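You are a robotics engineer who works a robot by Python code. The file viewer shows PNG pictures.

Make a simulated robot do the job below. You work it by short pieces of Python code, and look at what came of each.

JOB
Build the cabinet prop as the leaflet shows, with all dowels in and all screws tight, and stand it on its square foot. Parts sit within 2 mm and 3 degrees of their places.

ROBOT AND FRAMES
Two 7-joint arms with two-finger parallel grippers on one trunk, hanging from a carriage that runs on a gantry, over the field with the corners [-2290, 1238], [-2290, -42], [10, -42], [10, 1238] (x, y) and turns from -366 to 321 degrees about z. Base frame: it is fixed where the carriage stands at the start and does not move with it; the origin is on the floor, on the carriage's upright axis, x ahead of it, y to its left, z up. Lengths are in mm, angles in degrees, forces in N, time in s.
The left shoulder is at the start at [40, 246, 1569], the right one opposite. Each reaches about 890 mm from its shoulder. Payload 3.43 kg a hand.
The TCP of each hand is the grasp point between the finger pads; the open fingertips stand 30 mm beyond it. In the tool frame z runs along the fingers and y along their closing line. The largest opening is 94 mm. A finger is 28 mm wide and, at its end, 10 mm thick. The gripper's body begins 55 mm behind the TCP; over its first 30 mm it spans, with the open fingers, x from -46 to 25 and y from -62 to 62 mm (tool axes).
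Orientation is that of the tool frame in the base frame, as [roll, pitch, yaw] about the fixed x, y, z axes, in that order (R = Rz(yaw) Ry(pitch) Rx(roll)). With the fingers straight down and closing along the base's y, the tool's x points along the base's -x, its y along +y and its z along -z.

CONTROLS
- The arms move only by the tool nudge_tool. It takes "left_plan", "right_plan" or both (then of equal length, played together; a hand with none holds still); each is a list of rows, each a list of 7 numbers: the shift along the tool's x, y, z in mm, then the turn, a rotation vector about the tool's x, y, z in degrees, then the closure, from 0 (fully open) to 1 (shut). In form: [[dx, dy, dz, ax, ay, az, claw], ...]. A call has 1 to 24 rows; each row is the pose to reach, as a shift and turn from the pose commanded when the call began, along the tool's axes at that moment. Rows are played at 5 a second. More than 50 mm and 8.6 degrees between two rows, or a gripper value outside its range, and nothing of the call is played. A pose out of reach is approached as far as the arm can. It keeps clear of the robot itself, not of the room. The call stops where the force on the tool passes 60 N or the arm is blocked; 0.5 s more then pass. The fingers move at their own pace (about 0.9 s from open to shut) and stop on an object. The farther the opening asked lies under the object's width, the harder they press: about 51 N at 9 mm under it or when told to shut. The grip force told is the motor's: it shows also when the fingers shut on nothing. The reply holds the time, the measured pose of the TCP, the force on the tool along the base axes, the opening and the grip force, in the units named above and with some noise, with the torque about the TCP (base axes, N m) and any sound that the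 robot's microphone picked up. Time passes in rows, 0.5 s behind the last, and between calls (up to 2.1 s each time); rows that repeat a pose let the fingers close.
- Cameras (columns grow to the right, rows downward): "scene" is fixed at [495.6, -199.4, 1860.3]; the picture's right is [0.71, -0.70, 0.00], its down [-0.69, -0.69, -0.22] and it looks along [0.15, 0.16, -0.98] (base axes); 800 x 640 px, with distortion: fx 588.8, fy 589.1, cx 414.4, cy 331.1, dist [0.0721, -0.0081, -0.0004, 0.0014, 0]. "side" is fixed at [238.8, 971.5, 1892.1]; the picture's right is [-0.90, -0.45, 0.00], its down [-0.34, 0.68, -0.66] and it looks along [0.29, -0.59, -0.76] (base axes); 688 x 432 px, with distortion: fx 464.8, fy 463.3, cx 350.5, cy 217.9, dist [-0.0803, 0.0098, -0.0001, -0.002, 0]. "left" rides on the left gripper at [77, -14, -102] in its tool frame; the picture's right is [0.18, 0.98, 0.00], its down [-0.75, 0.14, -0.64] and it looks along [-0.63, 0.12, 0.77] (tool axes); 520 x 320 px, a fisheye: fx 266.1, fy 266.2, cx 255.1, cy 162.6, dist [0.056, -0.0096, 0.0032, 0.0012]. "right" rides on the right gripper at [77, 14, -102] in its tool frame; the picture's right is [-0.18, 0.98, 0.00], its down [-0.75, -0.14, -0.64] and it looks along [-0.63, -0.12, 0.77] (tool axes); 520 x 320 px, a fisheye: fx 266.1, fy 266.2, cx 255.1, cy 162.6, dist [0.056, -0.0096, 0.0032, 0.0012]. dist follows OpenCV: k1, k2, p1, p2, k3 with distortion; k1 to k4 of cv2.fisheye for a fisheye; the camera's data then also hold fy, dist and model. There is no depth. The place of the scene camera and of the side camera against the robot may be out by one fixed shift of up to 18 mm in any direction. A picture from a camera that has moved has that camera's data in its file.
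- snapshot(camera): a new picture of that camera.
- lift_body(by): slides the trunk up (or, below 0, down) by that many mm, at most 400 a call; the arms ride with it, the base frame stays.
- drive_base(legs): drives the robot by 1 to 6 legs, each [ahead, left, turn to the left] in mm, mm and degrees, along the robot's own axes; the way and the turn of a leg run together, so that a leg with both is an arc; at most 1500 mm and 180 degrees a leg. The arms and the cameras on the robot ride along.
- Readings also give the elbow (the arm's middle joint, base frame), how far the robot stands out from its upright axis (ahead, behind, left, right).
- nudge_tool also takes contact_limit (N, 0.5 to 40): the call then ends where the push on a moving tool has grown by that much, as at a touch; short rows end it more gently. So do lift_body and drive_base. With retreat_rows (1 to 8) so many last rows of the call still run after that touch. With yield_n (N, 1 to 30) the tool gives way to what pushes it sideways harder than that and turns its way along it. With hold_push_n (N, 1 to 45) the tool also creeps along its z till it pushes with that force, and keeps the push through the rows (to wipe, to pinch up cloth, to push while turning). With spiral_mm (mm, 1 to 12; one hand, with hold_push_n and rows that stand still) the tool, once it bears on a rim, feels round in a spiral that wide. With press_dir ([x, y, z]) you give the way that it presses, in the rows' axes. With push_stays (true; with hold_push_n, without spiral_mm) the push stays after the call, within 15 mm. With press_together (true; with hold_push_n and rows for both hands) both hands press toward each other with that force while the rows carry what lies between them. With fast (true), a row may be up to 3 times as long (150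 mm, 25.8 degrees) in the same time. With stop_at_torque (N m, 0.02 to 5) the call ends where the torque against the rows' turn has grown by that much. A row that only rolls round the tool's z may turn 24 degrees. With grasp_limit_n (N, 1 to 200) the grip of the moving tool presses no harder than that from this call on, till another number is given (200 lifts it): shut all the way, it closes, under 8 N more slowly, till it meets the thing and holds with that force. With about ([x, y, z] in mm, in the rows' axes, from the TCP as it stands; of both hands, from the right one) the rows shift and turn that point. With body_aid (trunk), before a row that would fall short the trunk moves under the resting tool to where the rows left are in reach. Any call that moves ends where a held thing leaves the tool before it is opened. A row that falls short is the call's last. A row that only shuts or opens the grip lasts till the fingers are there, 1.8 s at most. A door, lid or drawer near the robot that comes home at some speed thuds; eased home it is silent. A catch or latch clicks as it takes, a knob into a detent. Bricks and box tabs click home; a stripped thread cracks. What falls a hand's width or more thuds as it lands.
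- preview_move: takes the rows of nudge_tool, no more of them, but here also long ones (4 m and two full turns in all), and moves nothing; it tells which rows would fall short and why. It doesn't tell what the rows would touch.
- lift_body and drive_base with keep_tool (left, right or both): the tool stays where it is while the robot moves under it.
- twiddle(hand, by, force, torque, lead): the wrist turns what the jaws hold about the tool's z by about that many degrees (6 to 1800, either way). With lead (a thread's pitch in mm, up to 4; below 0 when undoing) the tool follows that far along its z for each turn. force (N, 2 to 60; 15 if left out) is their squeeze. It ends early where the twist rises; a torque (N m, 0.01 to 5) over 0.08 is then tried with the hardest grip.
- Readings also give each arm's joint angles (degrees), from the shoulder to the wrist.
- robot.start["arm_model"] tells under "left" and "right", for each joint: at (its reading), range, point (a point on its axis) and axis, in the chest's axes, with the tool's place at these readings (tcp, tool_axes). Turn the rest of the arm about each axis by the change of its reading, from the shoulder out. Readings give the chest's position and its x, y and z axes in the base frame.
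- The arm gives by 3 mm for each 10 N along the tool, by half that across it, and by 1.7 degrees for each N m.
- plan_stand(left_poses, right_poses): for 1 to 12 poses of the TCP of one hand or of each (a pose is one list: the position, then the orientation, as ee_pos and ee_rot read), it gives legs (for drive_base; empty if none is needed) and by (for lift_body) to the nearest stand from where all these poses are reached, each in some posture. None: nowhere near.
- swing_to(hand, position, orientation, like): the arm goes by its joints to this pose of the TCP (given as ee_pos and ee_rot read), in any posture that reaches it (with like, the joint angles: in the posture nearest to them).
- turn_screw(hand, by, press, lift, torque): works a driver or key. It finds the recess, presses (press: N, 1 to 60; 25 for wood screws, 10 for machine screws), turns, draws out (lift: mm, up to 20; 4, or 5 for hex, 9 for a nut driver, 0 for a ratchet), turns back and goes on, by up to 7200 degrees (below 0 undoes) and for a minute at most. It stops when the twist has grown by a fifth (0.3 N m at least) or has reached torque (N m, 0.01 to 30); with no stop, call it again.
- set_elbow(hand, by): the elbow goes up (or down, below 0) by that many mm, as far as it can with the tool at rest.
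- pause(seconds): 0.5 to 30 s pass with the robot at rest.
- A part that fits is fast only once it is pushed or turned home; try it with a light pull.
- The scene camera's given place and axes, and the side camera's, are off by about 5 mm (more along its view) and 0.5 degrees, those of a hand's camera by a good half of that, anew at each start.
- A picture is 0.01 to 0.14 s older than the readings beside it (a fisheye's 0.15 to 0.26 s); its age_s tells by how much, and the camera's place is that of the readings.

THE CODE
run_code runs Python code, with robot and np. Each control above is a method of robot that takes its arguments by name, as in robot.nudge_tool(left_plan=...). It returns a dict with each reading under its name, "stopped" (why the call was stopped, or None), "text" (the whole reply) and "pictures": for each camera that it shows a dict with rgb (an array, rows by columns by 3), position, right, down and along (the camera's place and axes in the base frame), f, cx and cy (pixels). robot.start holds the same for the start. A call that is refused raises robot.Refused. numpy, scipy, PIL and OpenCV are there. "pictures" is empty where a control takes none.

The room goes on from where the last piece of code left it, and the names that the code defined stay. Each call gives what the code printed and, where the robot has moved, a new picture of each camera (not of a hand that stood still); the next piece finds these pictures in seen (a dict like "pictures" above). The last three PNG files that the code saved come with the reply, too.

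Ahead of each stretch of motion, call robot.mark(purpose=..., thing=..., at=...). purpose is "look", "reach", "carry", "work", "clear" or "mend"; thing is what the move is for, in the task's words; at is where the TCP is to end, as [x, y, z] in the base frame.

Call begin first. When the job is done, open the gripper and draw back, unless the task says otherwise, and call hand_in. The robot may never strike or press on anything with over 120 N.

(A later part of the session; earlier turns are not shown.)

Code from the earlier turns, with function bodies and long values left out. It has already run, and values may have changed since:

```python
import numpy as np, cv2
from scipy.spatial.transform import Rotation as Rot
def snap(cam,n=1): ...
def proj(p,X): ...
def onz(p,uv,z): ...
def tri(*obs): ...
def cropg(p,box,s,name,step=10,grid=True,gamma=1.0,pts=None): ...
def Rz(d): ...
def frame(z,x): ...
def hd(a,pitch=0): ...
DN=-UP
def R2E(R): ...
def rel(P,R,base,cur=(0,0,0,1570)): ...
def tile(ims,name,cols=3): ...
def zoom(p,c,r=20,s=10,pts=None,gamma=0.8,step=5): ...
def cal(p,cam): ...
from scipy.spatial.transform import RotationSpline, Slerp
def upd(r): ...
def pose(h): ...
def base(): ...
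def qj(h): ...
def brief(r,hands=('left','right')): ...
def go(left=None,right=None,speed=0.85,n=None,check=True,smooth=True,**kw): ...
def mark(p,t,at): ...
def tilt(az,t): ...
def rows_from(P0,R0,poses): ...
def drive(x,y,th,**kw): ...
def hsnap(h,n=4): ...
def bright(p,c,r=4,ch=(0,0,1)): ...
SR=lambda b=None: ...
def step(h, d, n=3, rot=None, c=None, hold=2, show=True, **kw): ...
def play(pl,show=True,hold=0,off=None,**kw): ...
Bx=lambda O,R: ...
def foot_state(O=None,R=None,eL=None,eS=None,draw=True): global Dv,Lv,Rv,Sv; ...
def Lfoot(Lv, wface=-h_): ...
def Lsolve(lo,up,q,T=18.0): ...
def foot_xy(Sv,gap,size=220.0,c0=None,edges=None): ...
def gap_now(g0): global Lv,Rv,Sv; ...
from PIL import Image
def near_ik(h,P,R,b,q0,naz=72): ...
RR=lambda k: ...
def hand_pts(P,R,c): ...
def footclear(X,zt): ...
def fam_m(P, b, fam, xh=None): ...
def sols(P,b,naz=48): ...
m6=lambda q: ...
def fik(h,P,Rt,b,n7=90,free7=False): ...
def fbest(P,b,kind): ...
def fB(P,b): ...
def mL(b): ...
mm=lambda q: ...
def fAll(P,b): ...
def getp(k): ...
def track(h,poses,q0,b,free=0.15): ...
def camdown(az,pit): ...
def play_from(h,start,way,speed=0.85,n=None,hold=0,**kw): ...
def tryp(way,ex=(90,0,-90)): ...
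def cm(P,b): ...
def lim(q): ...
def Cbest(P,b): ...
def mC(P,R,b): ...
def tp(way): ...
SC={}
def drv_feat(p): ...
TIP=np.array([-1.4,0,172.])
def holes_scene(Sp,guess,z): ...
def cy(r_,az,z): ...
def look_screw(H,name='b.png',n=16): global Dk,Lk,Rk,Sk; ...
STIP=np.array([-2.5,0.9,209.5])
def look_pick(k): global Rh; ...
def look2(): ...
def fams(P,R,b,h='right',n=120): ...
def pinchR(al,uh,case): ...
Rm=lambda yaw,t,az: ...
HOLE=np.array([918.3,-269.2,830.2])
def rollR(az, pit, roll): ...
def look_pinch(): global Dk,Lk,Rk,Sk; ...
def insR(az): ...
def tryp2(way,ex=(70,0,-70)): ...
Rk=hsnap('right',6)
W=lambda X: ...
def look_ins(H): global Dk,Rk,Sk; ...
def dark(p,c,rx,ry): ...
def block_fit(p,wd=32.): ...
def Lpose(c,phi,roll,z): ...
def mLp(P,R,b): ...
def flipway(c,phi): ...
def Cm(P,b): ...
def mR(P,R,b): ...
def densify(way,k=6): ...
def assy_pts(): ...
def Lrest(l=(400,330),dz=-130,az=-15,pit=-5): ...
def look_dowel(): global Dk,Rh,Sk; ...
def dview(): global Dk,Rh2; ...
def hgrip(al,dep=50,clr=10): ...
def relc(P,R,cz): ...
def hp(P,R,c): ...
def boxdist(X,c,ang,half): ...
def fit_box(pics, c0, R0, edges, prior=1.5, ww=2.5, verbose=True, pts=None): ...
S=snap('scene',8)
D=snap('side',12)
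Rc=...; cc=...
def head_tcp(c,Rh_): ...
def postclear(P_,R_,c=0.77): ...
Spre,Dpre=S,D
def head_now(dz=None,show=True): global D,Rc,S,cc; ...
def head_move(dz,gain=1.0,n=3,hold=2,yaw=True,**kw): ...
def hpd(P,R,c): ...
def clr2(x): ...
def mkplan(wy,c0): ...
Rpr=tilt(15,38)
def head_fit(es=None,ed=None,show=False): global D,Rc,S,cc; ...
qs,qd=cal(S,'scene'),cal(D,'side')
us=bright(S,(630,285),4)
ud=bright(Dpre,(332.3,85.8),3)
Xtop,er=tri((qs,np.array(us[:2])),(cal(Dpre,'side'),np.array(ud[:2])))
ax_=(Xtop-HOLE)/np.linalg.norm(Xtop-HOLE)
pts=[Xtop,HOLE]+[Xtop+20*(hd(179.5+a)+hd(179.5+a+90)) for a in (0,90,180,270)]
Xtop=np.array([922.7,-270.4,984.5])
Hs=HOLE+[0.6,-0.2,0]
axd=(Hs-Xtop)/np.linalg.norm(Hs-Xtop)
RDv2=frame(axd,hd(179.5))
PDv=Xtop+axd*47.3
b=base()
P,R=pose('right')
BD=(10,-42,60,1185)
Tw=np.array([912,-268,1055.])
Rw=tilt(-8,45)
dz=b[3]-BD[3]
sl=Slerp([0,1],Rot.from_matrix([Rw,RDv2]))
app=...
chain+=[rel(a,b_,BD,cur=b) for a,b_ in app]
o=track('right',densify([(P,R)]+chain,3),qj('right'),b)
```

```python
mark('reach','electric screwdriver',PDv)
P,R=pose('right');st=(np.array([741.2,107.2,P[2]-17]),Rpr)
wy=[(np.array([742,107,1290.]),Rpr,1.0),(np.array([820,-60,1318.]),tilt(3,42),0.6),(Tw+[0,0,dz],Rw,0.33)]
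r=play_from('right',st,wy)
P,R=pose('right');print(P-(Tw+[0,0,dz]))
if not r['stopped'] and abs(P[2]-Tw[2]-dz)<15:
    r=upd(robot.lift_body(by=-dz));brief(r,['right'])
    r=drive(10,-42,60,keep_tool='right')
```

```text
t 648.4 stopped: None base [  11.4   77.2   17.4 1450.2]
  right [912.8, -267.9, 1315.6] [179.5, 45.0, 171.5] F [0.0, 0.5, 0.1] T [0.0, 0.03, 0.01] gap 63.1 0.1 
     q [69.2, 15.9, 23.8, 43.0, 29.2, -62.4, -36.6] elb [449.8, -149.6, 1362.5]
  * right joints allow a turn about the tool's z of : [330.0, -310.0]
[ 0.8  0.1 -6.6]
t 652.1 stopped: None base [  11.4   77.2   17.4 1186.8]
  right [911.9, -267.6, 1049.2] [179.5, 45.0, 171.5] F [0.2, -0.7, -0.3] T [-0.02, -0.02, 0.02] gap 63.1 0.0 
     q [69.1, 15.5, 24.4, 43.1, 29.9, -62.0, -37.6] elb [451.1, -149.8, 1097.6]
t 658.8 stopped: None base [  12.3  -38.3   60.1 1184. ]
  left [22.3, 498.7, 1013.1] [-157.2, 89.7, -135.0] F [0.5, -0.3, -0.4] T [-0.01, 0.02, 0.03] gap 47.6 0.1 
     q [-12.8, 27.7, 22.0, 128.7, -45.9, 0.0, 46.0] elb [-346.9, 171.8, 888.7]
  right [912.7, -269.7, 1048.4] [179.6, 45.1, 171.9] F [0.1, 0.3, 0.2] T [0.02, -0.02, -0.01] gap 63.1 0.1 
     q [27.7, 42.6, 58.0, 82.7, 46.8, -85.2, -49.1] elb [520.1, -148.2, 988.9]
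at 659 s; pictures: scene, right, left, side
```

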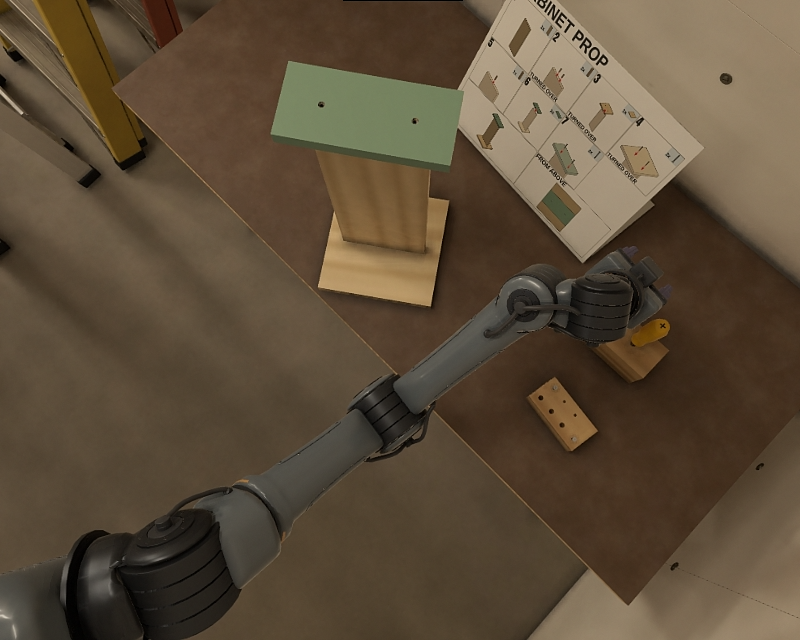

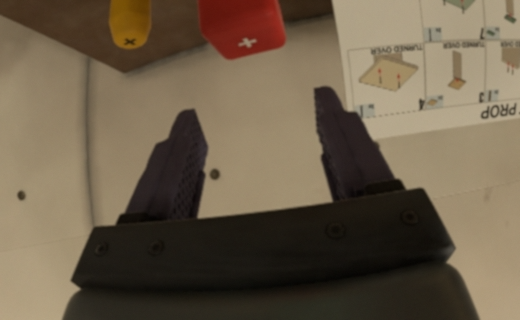

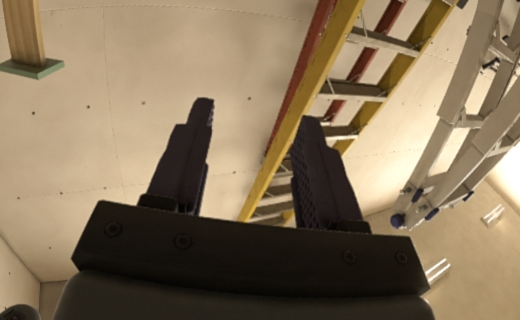

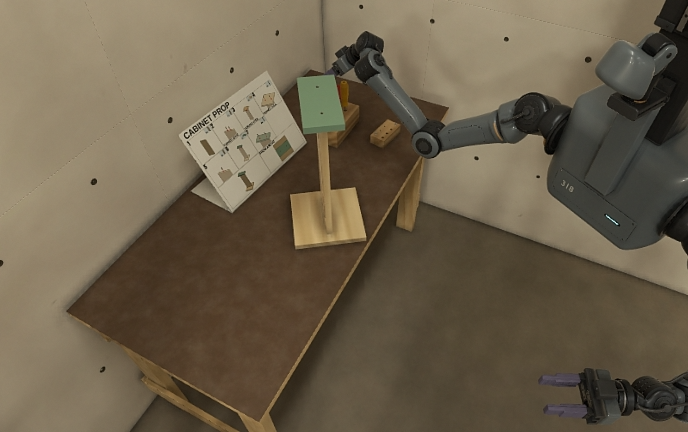

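```python
head_fit([(4,5,.05,.2),(4,5,.88,.98),(0,1,.05,.95),(1,2,.05,.5),(2,3,.05,.95),(3,0,.05,.95)],[(0,1,.05,.35),(2,3,.05,.95),(3,0,.1,.9),(1,2,.5,.95),(7,4,.05,.3),(7,4,.72,.95)])
S_head,D_head=S,D;cc_head,Rc_head=cc.copy(),Rc.copy()
HH=cc+np.array([[-58,0,9],[58,0,9]])@Rc.T;print(HH)
Lk=hsnap('left',6)
qs=cal(S,'scene')
tile([zoom(S,proj(qs,[h])[0],10,20,pts=proj(qs,[h])) for h in HH]+[cropg(Lk,(0,30,80,100),7,None)],'a.png',3)
wy=[(a,b_,0.33) for a,b_ in app[:4]]
r=go(right=wy,hold=2)
Rh=hsnap('right',4);qr=cal(Rh,'right')
Image.fromarray(cropg(Rh,(160,30,360,190),5,None,pts=proj(qr,[Xtop,Hs]))).save('b.png')
P,R=pose('right');print(R.T@(Xtop-P))
```

```text
c [ 751.32  109.62 1206.82] yaw -55.35 slope u -0.13 v -0.29 bias 0.16
   [(0, 4, 5, 0.01, 0.44), (0, 4, 5, -0.03, 0.14), (0, 0, 1, -0.03, 0.08), (0, 1, 2, 0.06, 0.12), (0, 2, 3, -0.02, 0.12), (0, 3, 0, 0.07, 0.08), (1, 0, 1, -0.02, 0.1), (1, 2, 3, -0.05, 0.13), (1, 3, 0, -0.05, 0.14), (1, 1, 2, -0.02, 0.14), (1, 7, 4, -0.02, 0.14), (1, 7, 4, 0.19, 0.28)] []
hole-HT  w 0.13 n -0.06 z 0.22
[[ 718.39  157.34 1215.96]
 [ 784.35   61.91 1215.69]]
t 661.8 stopped: None base [  12.3  -38.3   60.1 1182.7]
  right [922.7, -271.2, 1023.3] [179.6, -1.3, 179.5] F [-0.8, -0.2, -0.1] T [0.02, 0.0, -0.02] gap 63.1 0.0 
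     q [75.0, 70.2, 12.1, 14.5, 10.9, -101.1, -21.0] elb [578.9, -193.8, 1184.0]
  * left_mean force : [-0.1, 0.03, -0.04]
  * right_mean force : [0.01, -0.34, -0.11]
  * right joints allow a turn about the tool's z of : [190.0, -170.0]
[-0.87  0.53 38.79]
at 662 s; pictures: scene, right, side, a.png, b.png
```

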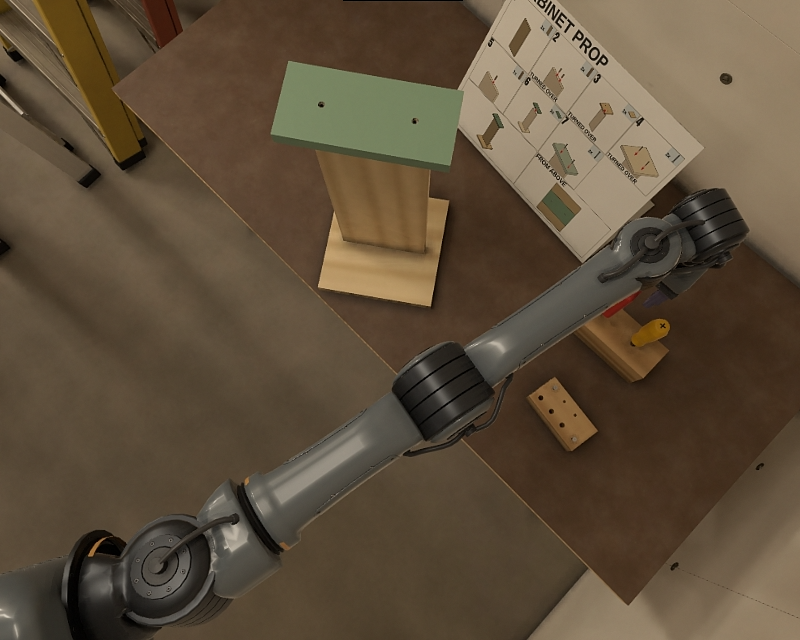

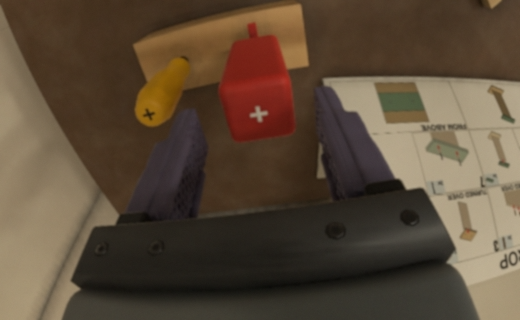

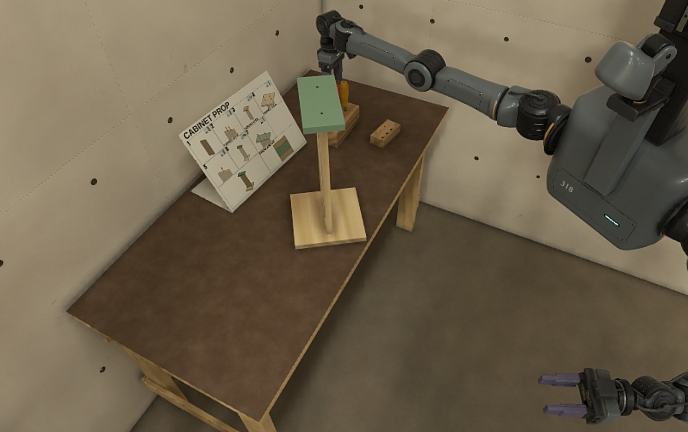

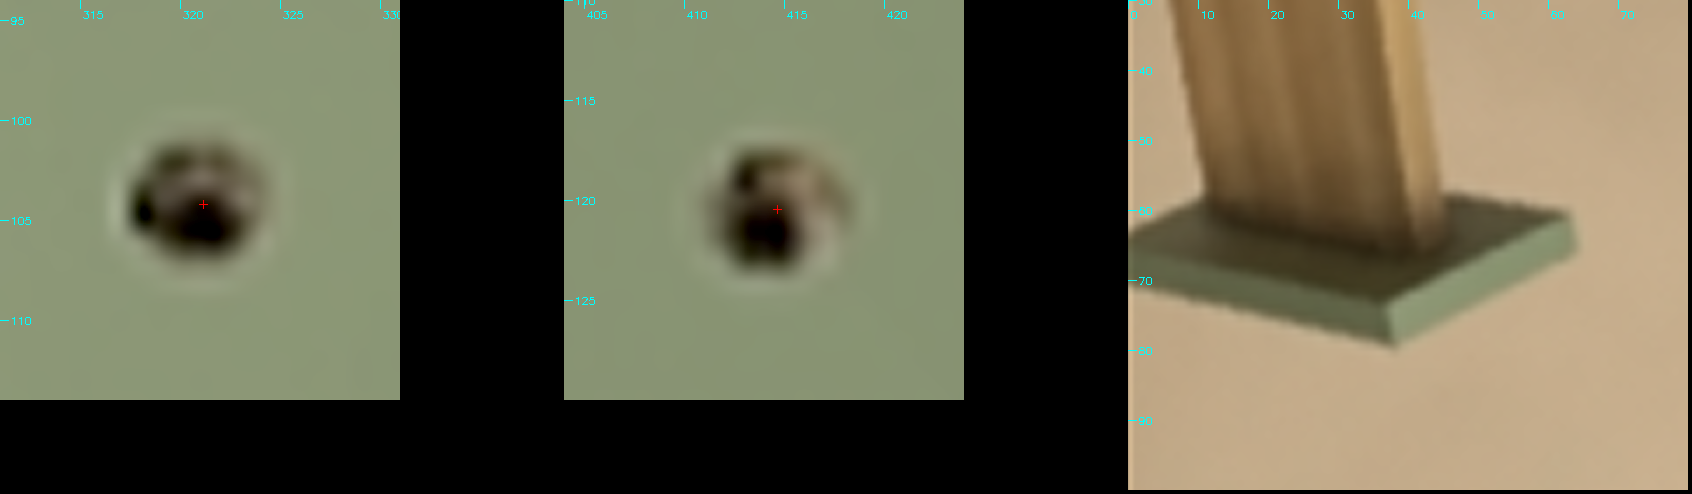

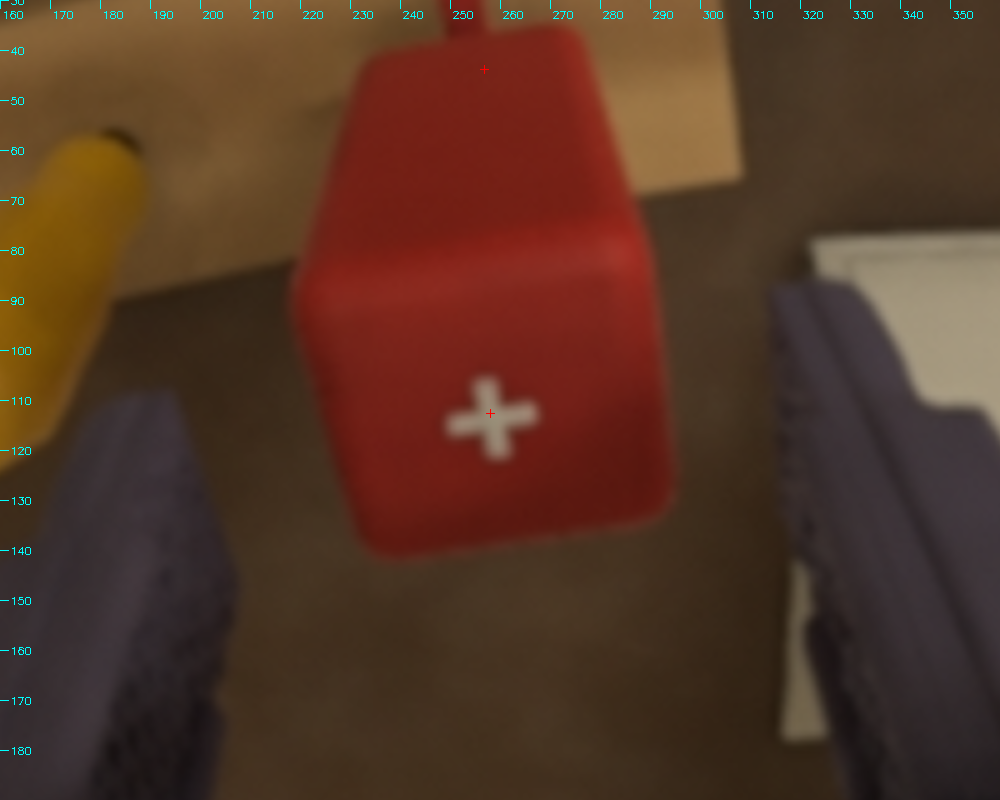

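```python
P,R=pose('right')
Pt=PDv+[0.5,0,0]
rows=[(P+(Pt-P)*k+(Pt-P)*[1,1,0]*0,RDv2,0.33) for k in (0.06,0.22,0.45,0.68,0.86,0.96,1,1)]
print(robot.preview_move(right_plan=rows_from(P,R,rows))['text'])
r=play({'right':rows})
P,R=pose('right');print(P-Pt)
Rh=hsnap('right',3)
if not r['stopped'] and np.linalg.norm(P-Pt)<3:
    r=play({'right':[(P,R,1.0),(P,R,1.0),(P,R,1.0)]})
```

```text
every row is in reach
t 663.4 stopped: None base [  12.3  -38.4   60.1 1184.8]
  right [923.4, -270.0, 936.8] [179.7, -1.3, 179.5] F [0.5, -0.4, -0.6] T [0.02, -0.01, 0.0] gap 63.1 0.0 
     q [58.6, 67.8, 29.1, 12.6, 7.9, -92.7, -18.3] elb [574.1, -193.7, 1151.2]
  * right joints allow a turn about the tool's z of : [190.0, -170.0]
[ 1.36  0.09 -0.42]
t 664.8 stopped: None base [  12.3  -38.3   60.1 1184.8]
  right [923.6, -270.0, 937.0] [179.7, -1.2, 179.6] F [-0.3, 0.8, 0.4] T [0.0, -0.02, 0.02] gap 45.7 51.6 
     q [58.7, 67.9, 29.1, 12.6, 7.9, -92.6, -18.3] elb [574.1, -193.7, 1151.2]
  * left_mean force : [-0.03, 0.04, 0.28]
  * right_mean force : [0.04, 0.18, 0.16]
  * right joints allow a turn about the tool's z of : [190.0, -170.0]
at 665 s; pictures: scene, right, side
```

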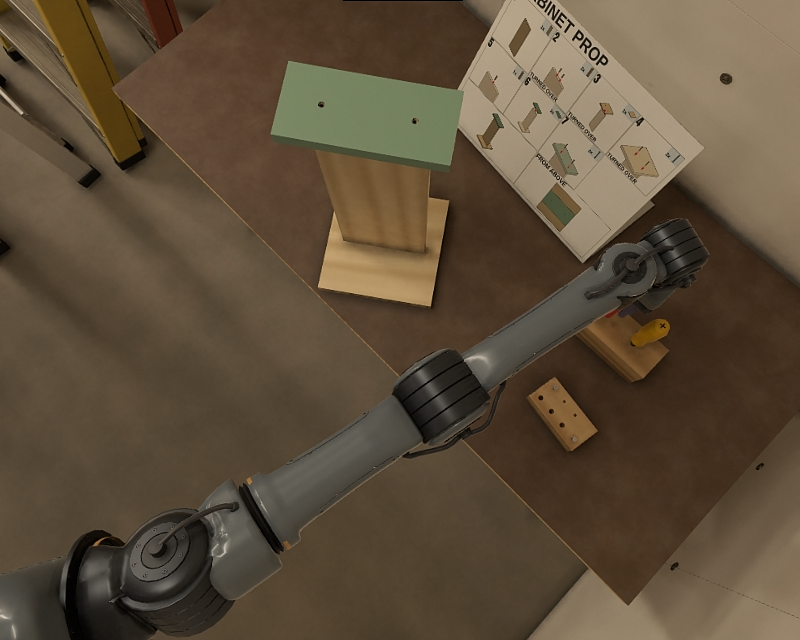

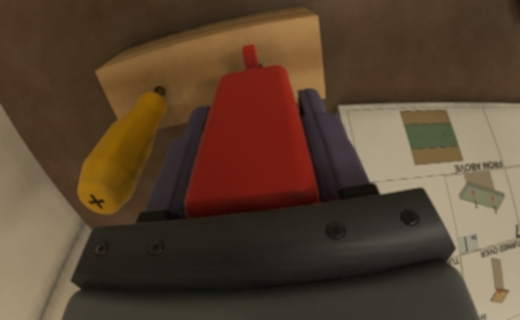

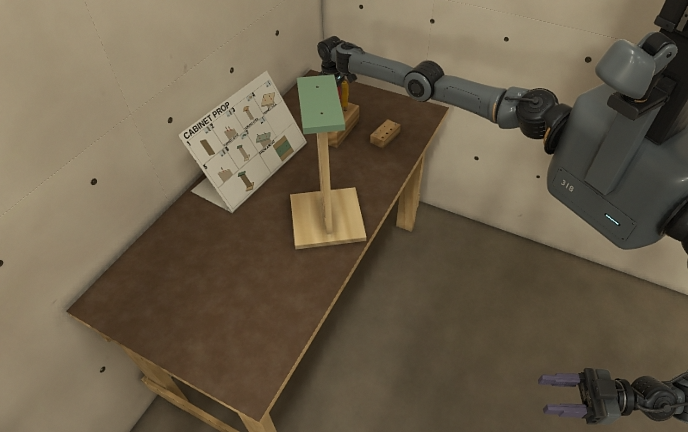

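```python
SC['s1']=np.array([769.3,-311.3,805.]);SC['s4']=np.array([724.5,-395.5,805.])
def bm(P,R,bb):
    F=fik('right',P,R,bb,n7=120)
    if not len(F): return None
    F=F[(F[:,5]<0)&(np.abs(F[:,2])<70)]
    if not len(F): return None
    return F[np.argmax(F[:,7])]
for bb in [(-108,-42,55),(-104,-42,55),(-80,-42,48)]:
    sh=np.array(bb[:2])+(Rz(bb[2])@[40,-246,0])[:2];print(bb,sh)
    for nm,X,hs,czs in (('s1',SC['s1'],(172,177,235),(1300,1350,1400)),('s4',SC['s4'],(172,177,235),(1300,1350,1400)),('near',HH[0],(160,170,215,232),(1625,)),('far',HH[1],(160,170,215,232),(1590,1625))):
        for cz in czs:
            o=[bm(X+[0,0,h],frame(DN,hd(140)),(*bb,cz)) for h in hs]
            print('  ',nm,round(float(np.hypot(*(X[:2]-sh)))),cz,[None if x is None else (int(x[7]),int(x[3]),int(x[5])) for x in o])
```

```text
(-108, -42, 55) [ 116.45 -150.33]
   s1 672 1300 [(23, 25, -91), (22, 25, -92), (18, 21, -96)]
   s1 672 1350 [(23, 25, -86), (24, 26, -88), (22, 24, -92)]
   s1 672 1400 [None, None, (25, 27, -89)]
   s4 656 1300 [(22, 24, -91), (22, 25, -92), (15, 21, -99)]
   s4 656 1350 [(26, 28, -88), (25, 29, -89), (21, 23, -92)]
   s4 656 1400 [(24, 26, -83), (26, 28, -84), (25, 28, -89)]
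   near 676 1625 [(18, 20, -96), (16, 21, -98), (12, 19, -102), (10, 18, -104)]
   far 701 1590 [(15, 17, -96), (16, 18, -97), (14, 16, -100), (11, 13, -100)]
   far 701 1625 [None, (10, 12, -92), (16, 18, -98), (15, 17, -99)]
(-104, -42, 55) [ 120.45 -150.33]
   s1 669 1300 [(23, 25, -91), (22, 25, -92), (18, 20, -96)]
   s1 669 1350 [(26, 28, -88), (26, 28, -88), (22, 24, -92)]
   s1 669 1400 [None, None, (25, 27, -89)]
   s4 652 1300 [(22, 25, -92), (21, 26, -93), (14, 21, -100)]
   s4 652 1350 [(26, 29, -88), (26, 28, -88), (21, 23, -92)]
   s4 652 1400 [(28, 30, -84), (29, 31, -85), (25, 27, -88)]
   near 672 1625 [(17, 21, -97), (16, 18, -97), (10, 19, -104), (9, 11, -100)]
   far 697 1590 [(17, 20, -97), (16, 19, -98), (13, 16, -101), (13, 15, -101)]
   far 697 1625 [(19, 21, -95), (18, 20, -96), (16, 18, -98), (14, 18, -100)]
(-80, -42, 48) [ 129.58 -176.88]
   s1 654 1300 [(22, 25, -92), (22, 25, -92), (15, 21, -99)]
   s1 654 1350 [(26, 28, -88), (26, 28, -88), (21, 24, -93)]
   s1 654 1400 [(26, 28, -84), (28, 30, -85), (25, 27, -88)]
   s4 634 1300 [(15, 32, -99), (14, 30, -99), (2, 24, -112)]
   s4 634 1350 [(25, 30, -89), (24, 31, -90), (12, 31, -102)]
   s4 634 1400 [(29, 32, -85), (29, 31, -85), (22, 32, -92)]
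   near 677 1625 [(17, 20, -97), (16, 18, -97), (13, 15, -100), (12, 14, -101)]
   far 697 1590 [(17, 19, -97), (16, 19, -98), (13, 15, -100), (12, 16, -102)]
   far 697 1625 [(19, 21, -95), (18, 20, -96), (15, 17, -98), (14, 17, -100)]
at 665 s; pictures: none, as the robot has not moved
```

```python
mark('carry','electric screwdriver to a screw',SC['s1']+[0,0,180])
r=upd(robot.lift_body(by=105));brief(r,['right'])
if not r['stopped'] and abs(r['right_contact_force'][2])<12:
    r=drive(-104,-42,55)
```

```text
t 666.6 stopped: None base [  12.3  -38.4   60.1 1289.4]
  right [921.7, -270.7, 1039.7] [179.9, -1.7, 179.5] F [-0.6, -0.5, -3.6] T [-0.02, 0.01, -0.01] gap 45.7 51.4 
     q [58.0, 68.0, 29.8, 13.0, 6.0, -93.1, -16.6] elb [573.0, -194.3, 1252.0]
t 668.4 stopped: None base [-104.9  -36.1   54.7 1289.9]
  left [-46.1, 496.3, 1116.8] [-155.4, 89.6, -138.4] F [0.6, 0.8, -0.4] T [0.01, 0.01, -0.04] gap 47.6 0.1 
     q [-12.8, 27.7, 22.0, 128.6, -45.9, 0.0, 46.0] elb [-442.0, 204.1, 998.9]
  right [783.1, -351.1, 1041.4] [179.8, -1.6, 174.3] F [0.4, -0.4, -3.4] T [-0.01, 0.0, -0.04] gap 45.7 51.2 
     q [57.7, 67.8, 29.9, 13.3, 6.4, -93.3, -17.0] elb [440.1, -243.2, 1252.9]
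at 668 s; pictures: scene, right, left, side
```

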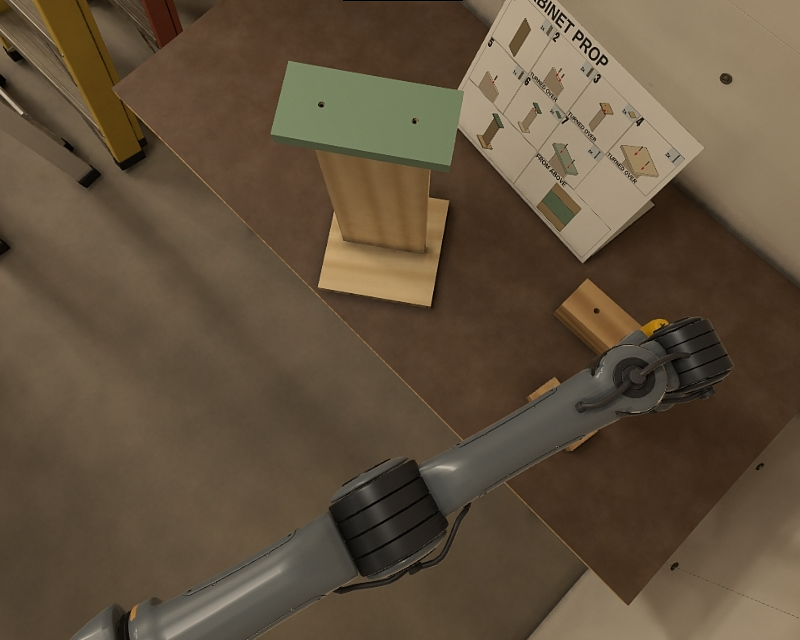

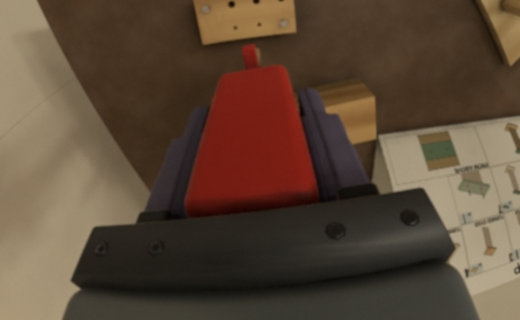

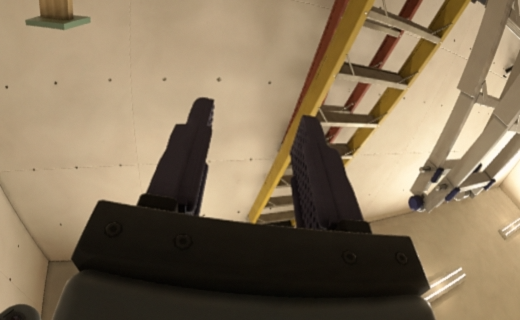

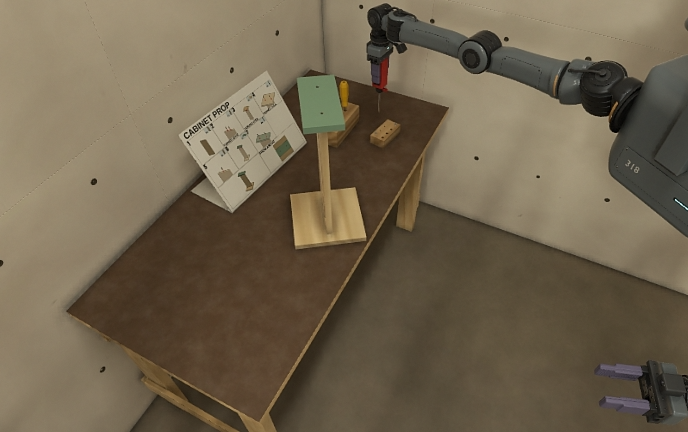

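```python
Rn=hsnap('right',8);D=snap('side',16);P,R=pose('right')
qd=cal(D,'side');qr=cal(Rn,'right')
pts=[P+R@[1.5,0,z] for z in (172,140,110)]
print(proj(qd,pts),proj(qr,pts))
a=cropg(Rk,(205,20,305,100),7,None,gamma=0.8);b_=cropg(Rn,(205,20,305,100),7,None,gamma=0.8,pts=proj(qr,pts))
c_=cropg(D,(365,80,395,120),14,None,step=5,gamma=0.7,pts=proj(qd,pts))
tile([a,b_,c_],'b.png',2)
print(TIP,STIP)
```

```text
[[378.35 111.78]
 [378.52 104.44]
 [378.68  97.39]] [[255.6   47.58]
 [255.68  56.98]
 [255.76  68.09]]
[ -1.4   0.  172. ] [ -2.5   0.9 209.5]
at 668 s; pictures: b.png
```

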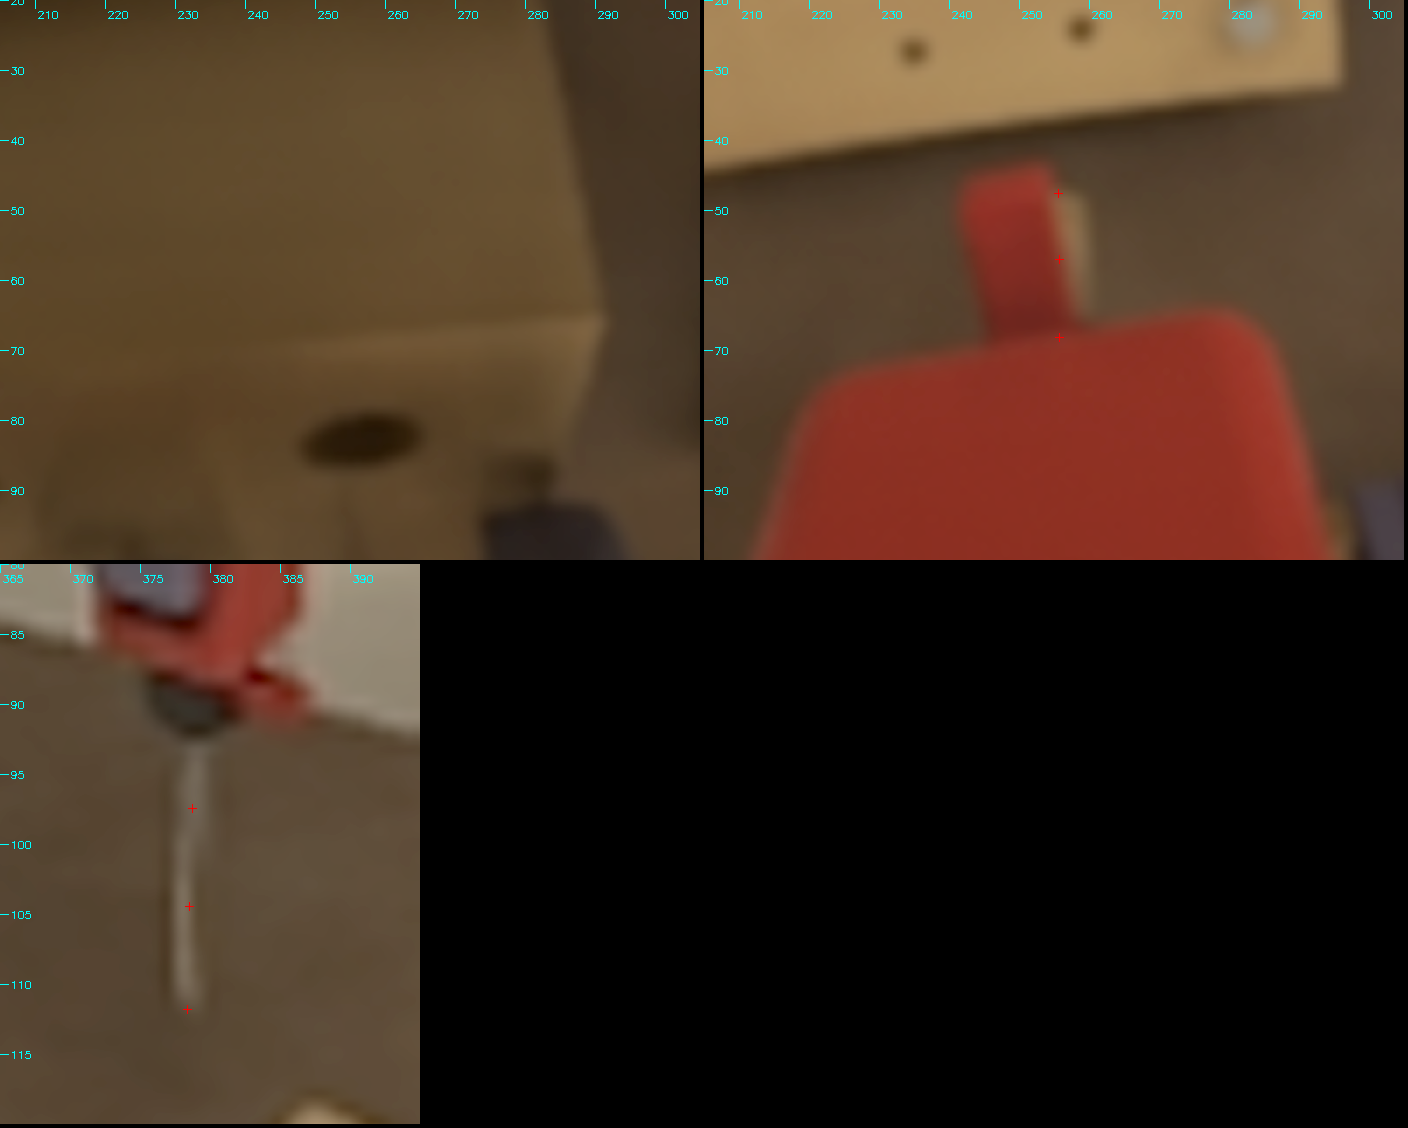

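```python
TIP=np.array([0.8,0,172.]);STIP=np.array([0.8,0,209.5])
u1=bright(Rn,(283.2,22.7),5);print(u1,onz(qr,np.array([u1[:2]]),805),proj(qr,[SC['s1'],SC['s4']]))
u4=bright(Rn,proj(qr,[SC['s4']])[0],5);print(u4,onz(qr,np.array([u4[:2]]),805))
Rs=frame(DN,hd(140))
Pt=SC['s1']+[0,0,6]-Rs@TIP
mark('reach','screw in the block',Pt)
r=go(right=[(Pt+[2,-4,22],Rs,1.0),(Pt,Rs,1.0)],hold=2)
def look_pick2(k):
    global Rh
    Rh=hsnap('right',8);qr=cal(Rh,'right');tip=Rh['P']+Rh['R']@TIP;Dk=snap('side',12);qd=cal(Dk,'side')
    print('tip',tip,'tip-screw',tip-SC[k],R2E(Rh['R']));pts=[SC[k],tip,tip+[0,0,20]]
    print(proj(qr,pts),proj(qd,pts))
    tile([cropg(Rh,(215,10,305,90),10,None,pts=proj(qr,pts),gamma=0.8),zoom(Dk,proj(qd,pts)[1],16,22,pts=proj(qd,pts))],'b.png',2)
look_pick2('s1')
```

```text
[283.59  23.34] [[ 771.71 -313.05  805.  ]] [[284.5   21.11]
 [206.35   6.34]]
[205.03   8.72] [[ 726.7 -398.   805. ]]
t 670.9 stopped: None base [-105.1  -36.1   54.7 1289.9]
  right [769.5, -312.6, 982.7] [179.9, 0.0, 140.2] F [-0.5, -0.1, -2.9] T [0.03, 0.03, 0.0] gap 45.7 51.1 
     q [46.1, 57.0, 37.2, 24.3, 39.6, -92.7, -9.4] elb [439.0, -203.8, 1190.5]
  * left_mean force : [-0.03, -0.05, -0.06]
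  * right_mean force : [-0.03, -0.11, -3.14]
  * right joints allow a turn about the tool's z of : [180.0, -240.0]
tip [ 769.08 -311.86  810.7 ] tip-screw [-0.22 -0.56  5.7 ] [179.9, -1.2722218725854067e-14, 140.2]
[[256.48  46.46]
 [255.99  48.19]
 [256.08  53.82]] [[375.27 132.09]
 [375.45 130.81]
 [375.65 126.51]]
at 671 s; pictures: scene, right, side, b.png
```

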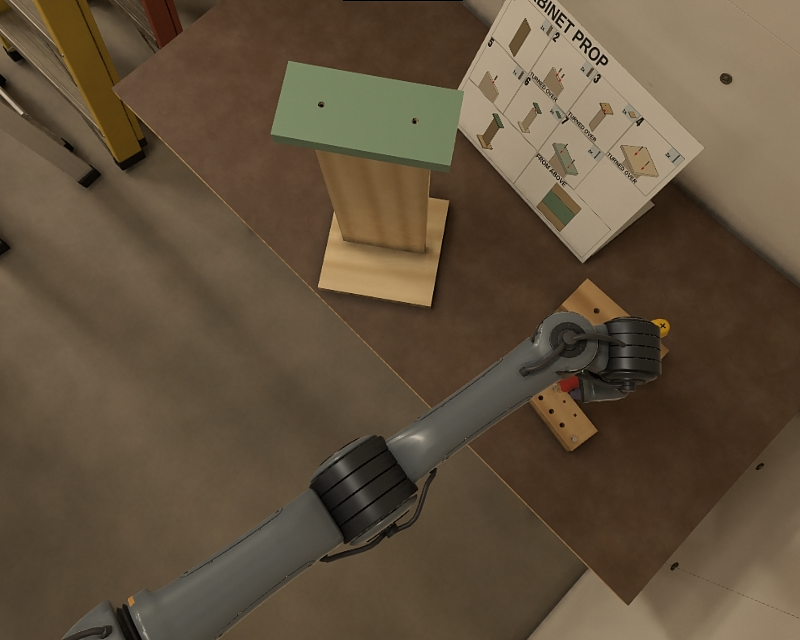

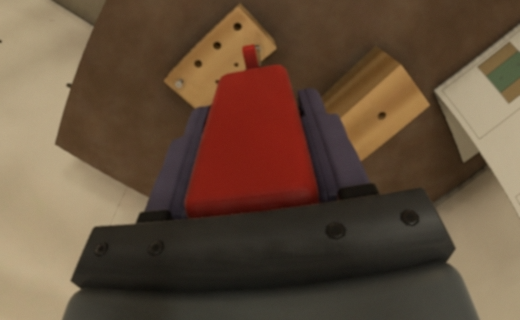

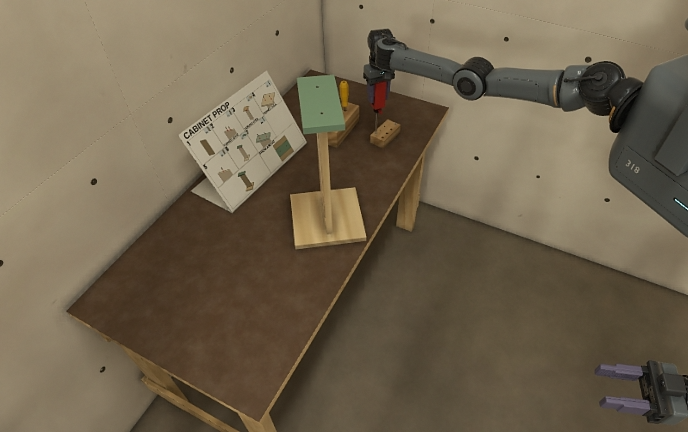

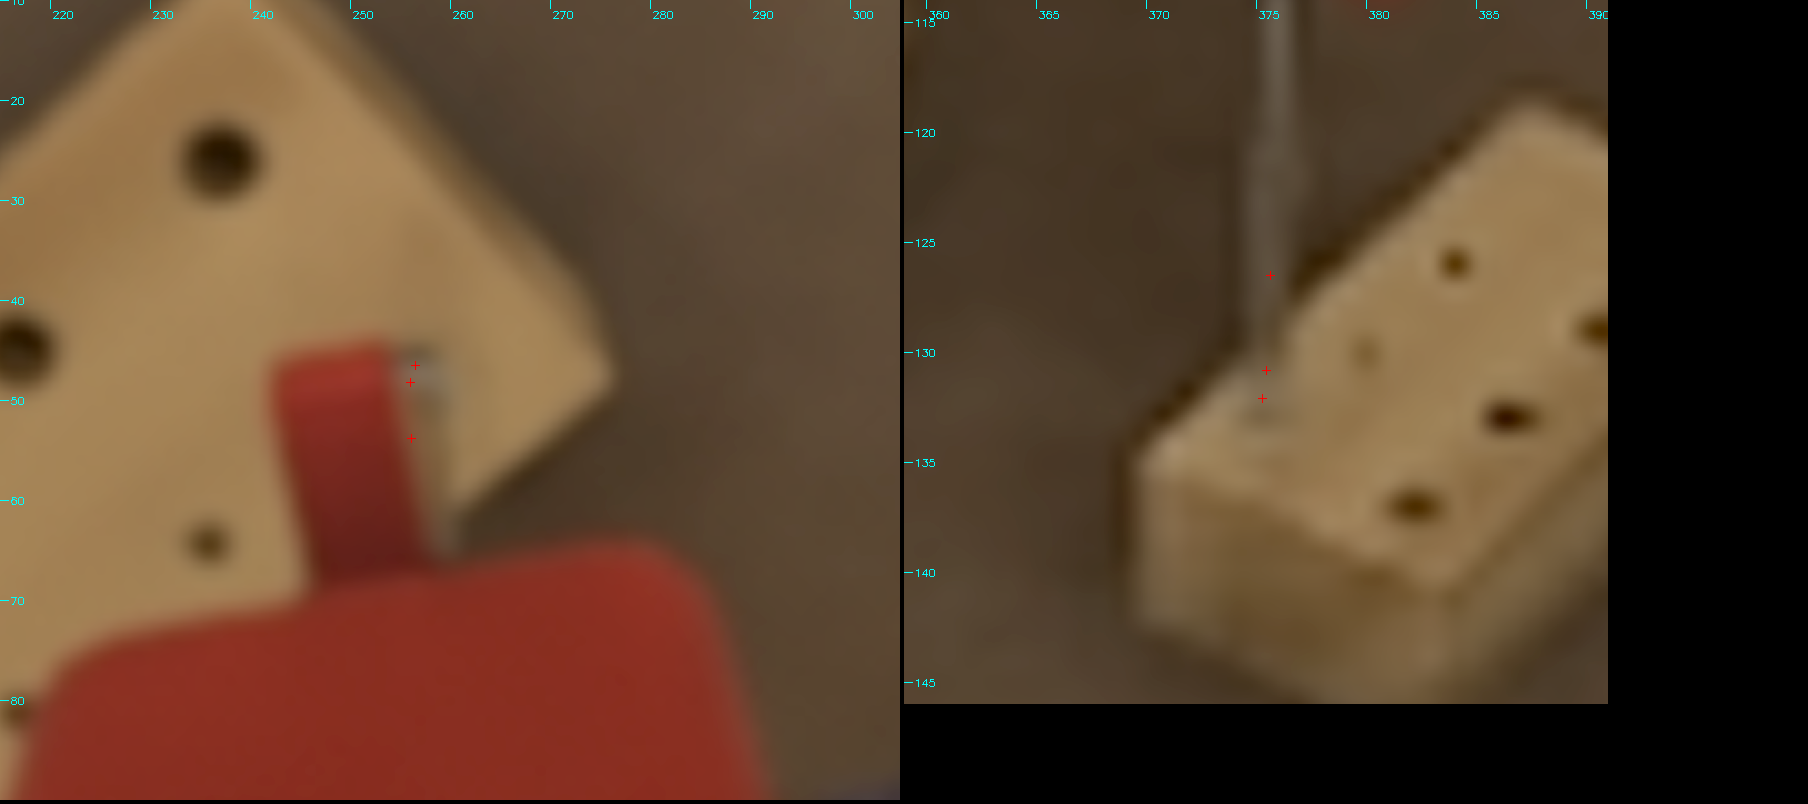

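```python
qr=cal(Rh,'right')
uv=np.array([dark(Rh,c_,r_,r_)[:2] for c_,r_ in (((236.9,26),6),((216.5,45),6),((235.8,64.3),3))]);X=onz(qr,uv,795.5);print(uv,X)
s1h=X[0]+X[2]-X[1];print(s1h,np.linalg.norm(X[0]-X[1]),np.linalg.norm(X[2]-X[1]))
tip=Rh['P']+Rh['R']@TIP;print('hole-tip',(s1h-tip)[:2],'head-tip',(onz(qr,np.array([[256.3,47.6]]),805)[0]-tip)[:2])
```

```text
[[237.02  26.02]
 [216.65  44.88]
 [235.77  64.32]] [[ 741.1  -308.7   795.5 ]
 [ 736.54 -338.4   795.5 ]
 [ 766.31 -343.41  795.5 ]]
[ 770.87 -313.72  795.5 ] 30.04343719574348 30.18117319749669
hole-tip [ 1.79 -1.86] head-tip [ 0.87 -0.52]
at 671 s; pictures: none, as the robot has not moved
```

```python
r=step('right',[0.9,-0.75,-1.0],n=2,hold=1)
mark('work','screw onto the bit',pose('right')[0]+[0,0,15])
r=upd(robot.turn_screw(hand='right',by=360,press=5,lift=20));brief(r,['right'])
Rh=hsnap('right',6);Dk=snap('side',12);qd=cal(Dk,'side');P,R=pose('right');pts=[P+R@TIP,P+R@STIP,SC['s1']]
tile([cropg(Rh,(215,10,305,90),10,None,pts=proj(cal(Rh,'right'),pts),gamma=0.8),zoom(Dk,proj(qd,pts)[1],16,22,pts=proj(qd,pts))],'b.png',2)
```

```text
t 671.9 stopped: None base [-105.1  -36.1   54.7 1289.9]
  right [770.5, -311.6, 981.3] [179.9, 0.0, 140.2] F [0.0, -1.2, -3.2] T [-0.01, 0.03, 0.03] gap 45.7 51.1 
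     q [46.7, 57.3, 37.3, 23.4, 38.5, -92.1, -8.5] elb [440.6, -206.4, 1191.5]
  * right joints allow a turn about the tool's z of : [180.0, -230.0]
t 708.4 stopped: None base [-105.1  -36.1   54.7 1287.7]
  right [770.2, -313.1, 992.4] [-180.0, -0.2, 74.1] F [0.5, 0.9, -3.7] T [0.01, 0.01, 0.0] gap 45.7 51.0 
     q [54.6, 59.3, 32.0, 16.9, 45.0, -89.5, 51.2] elb [447.0, -203.5, 1216.3]
  * left_mean force : [0.0, -0.01, -0.04]
  * right_mean force : [0.05, -0.09, -3.11]
  * turned : 0.0
at 708 s; pictures: scene, right, side, b.png
```

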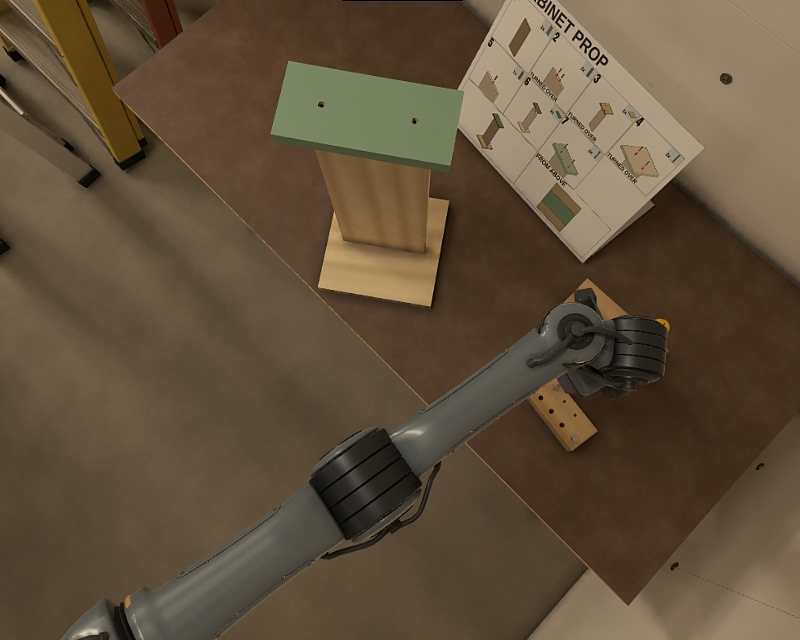

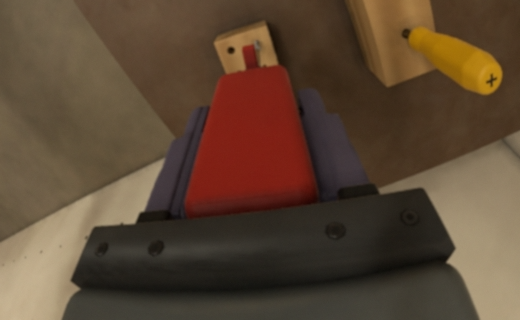

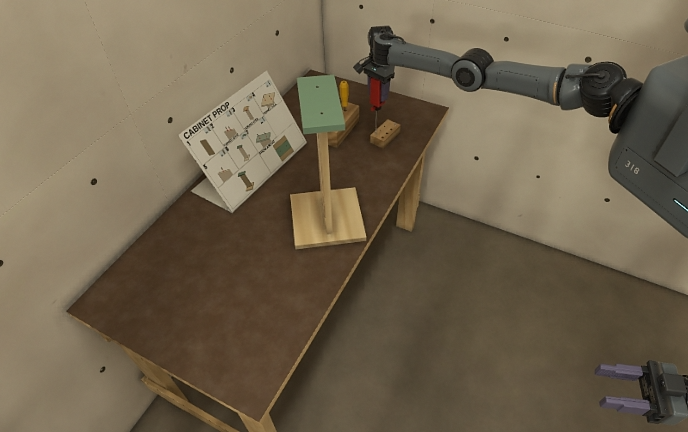

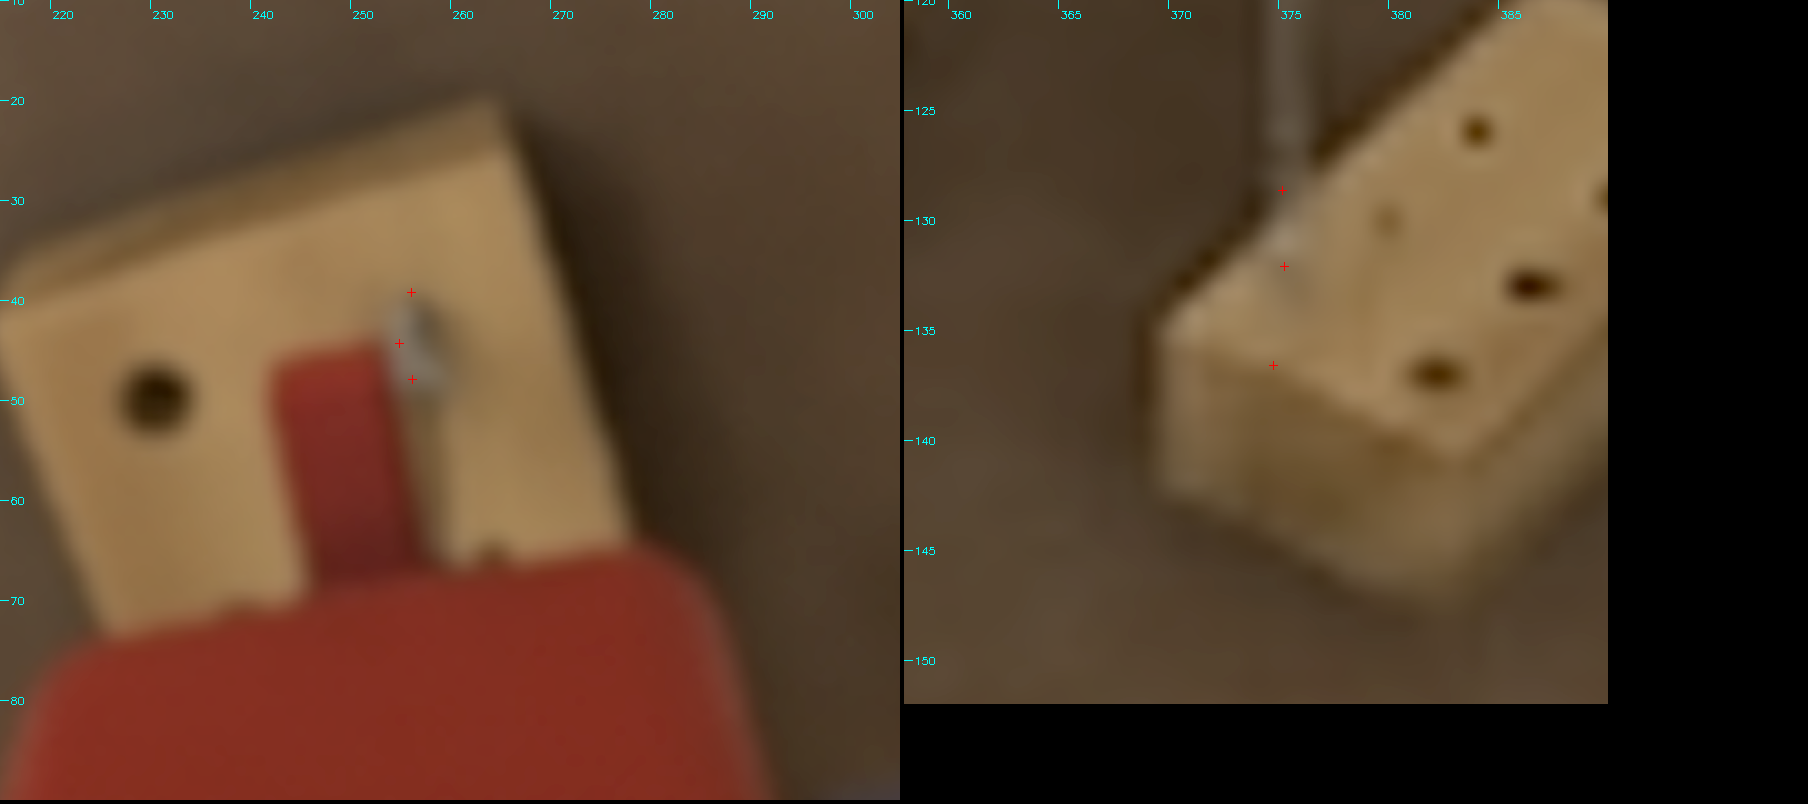

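```python
print(r['text'][-420:])
H=HH[1].copy();H[2]=1215.7
mark('carry','screw to the green head',H+[0,0,213])
r=upd(robot.lift_body(by=337));brief(r,['right'])
Rh=hsnap('right',8);Dk=snap('side',16);qd=cal(Dk,'side');P,R=pose('right');pts=[P+R@TIP,P+R@STIP]
print(proj(cal(Rh,'right'),pts),proj(qd,pts))
tile([cropg(Rh,(235,25,280,75),14,None,step=5,pts=proj(cal(Rh,'right'),pts),gamma=0.8),zoom(Dk,proj(qd,pts)[0],16,22,pts=proj(qd,pts))],'b.png',2)
```

```text
]
right_finger_gap: 45.7
right_grip_force: 51.0
right_joint angles: [54.6, 59.3, 32.0, 16.9, 45.0, -89.5, 51.2]
right_elbow: [447.0, -203.5, 1216.3]
trunk travel left (down, up): [-442.0, 339.0]
robot x, y, heading: [-105.1, -36.1, 54.7]
stands out: [516.0, 94.0, 491.0, 927.0]
chest position: [-107.1, -36.6, 1287.7]
chest axes: [[0.5779, 0.8161, -0.0001], [-0.8161, 0.5779, 0.0003], [0.0003, -0.0001, 1.0]]
turned: 0.0
t 713.1 stopped: None base [-105.1  -36.1   54.7 1626.5]
  right [769.6, -313.3, 1329.0] [-179.9, -0.2, 74.1] F [-0.3, 0.3, -4.1] T [-0.03, 0.01, 0.01] gap 45.7 50.3 
     q [53.5, 59.0, 32.8, 17.6, 44.1, -89.7, 52.1] elb [447.0, -203.8, 1553.5]
[[256.12  47.88]
 [256.01  39.15]] [[379.26  44.66]
 [378.77  55.34]]
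at 713 s; pictures: scene, right, left, side, b.png
```

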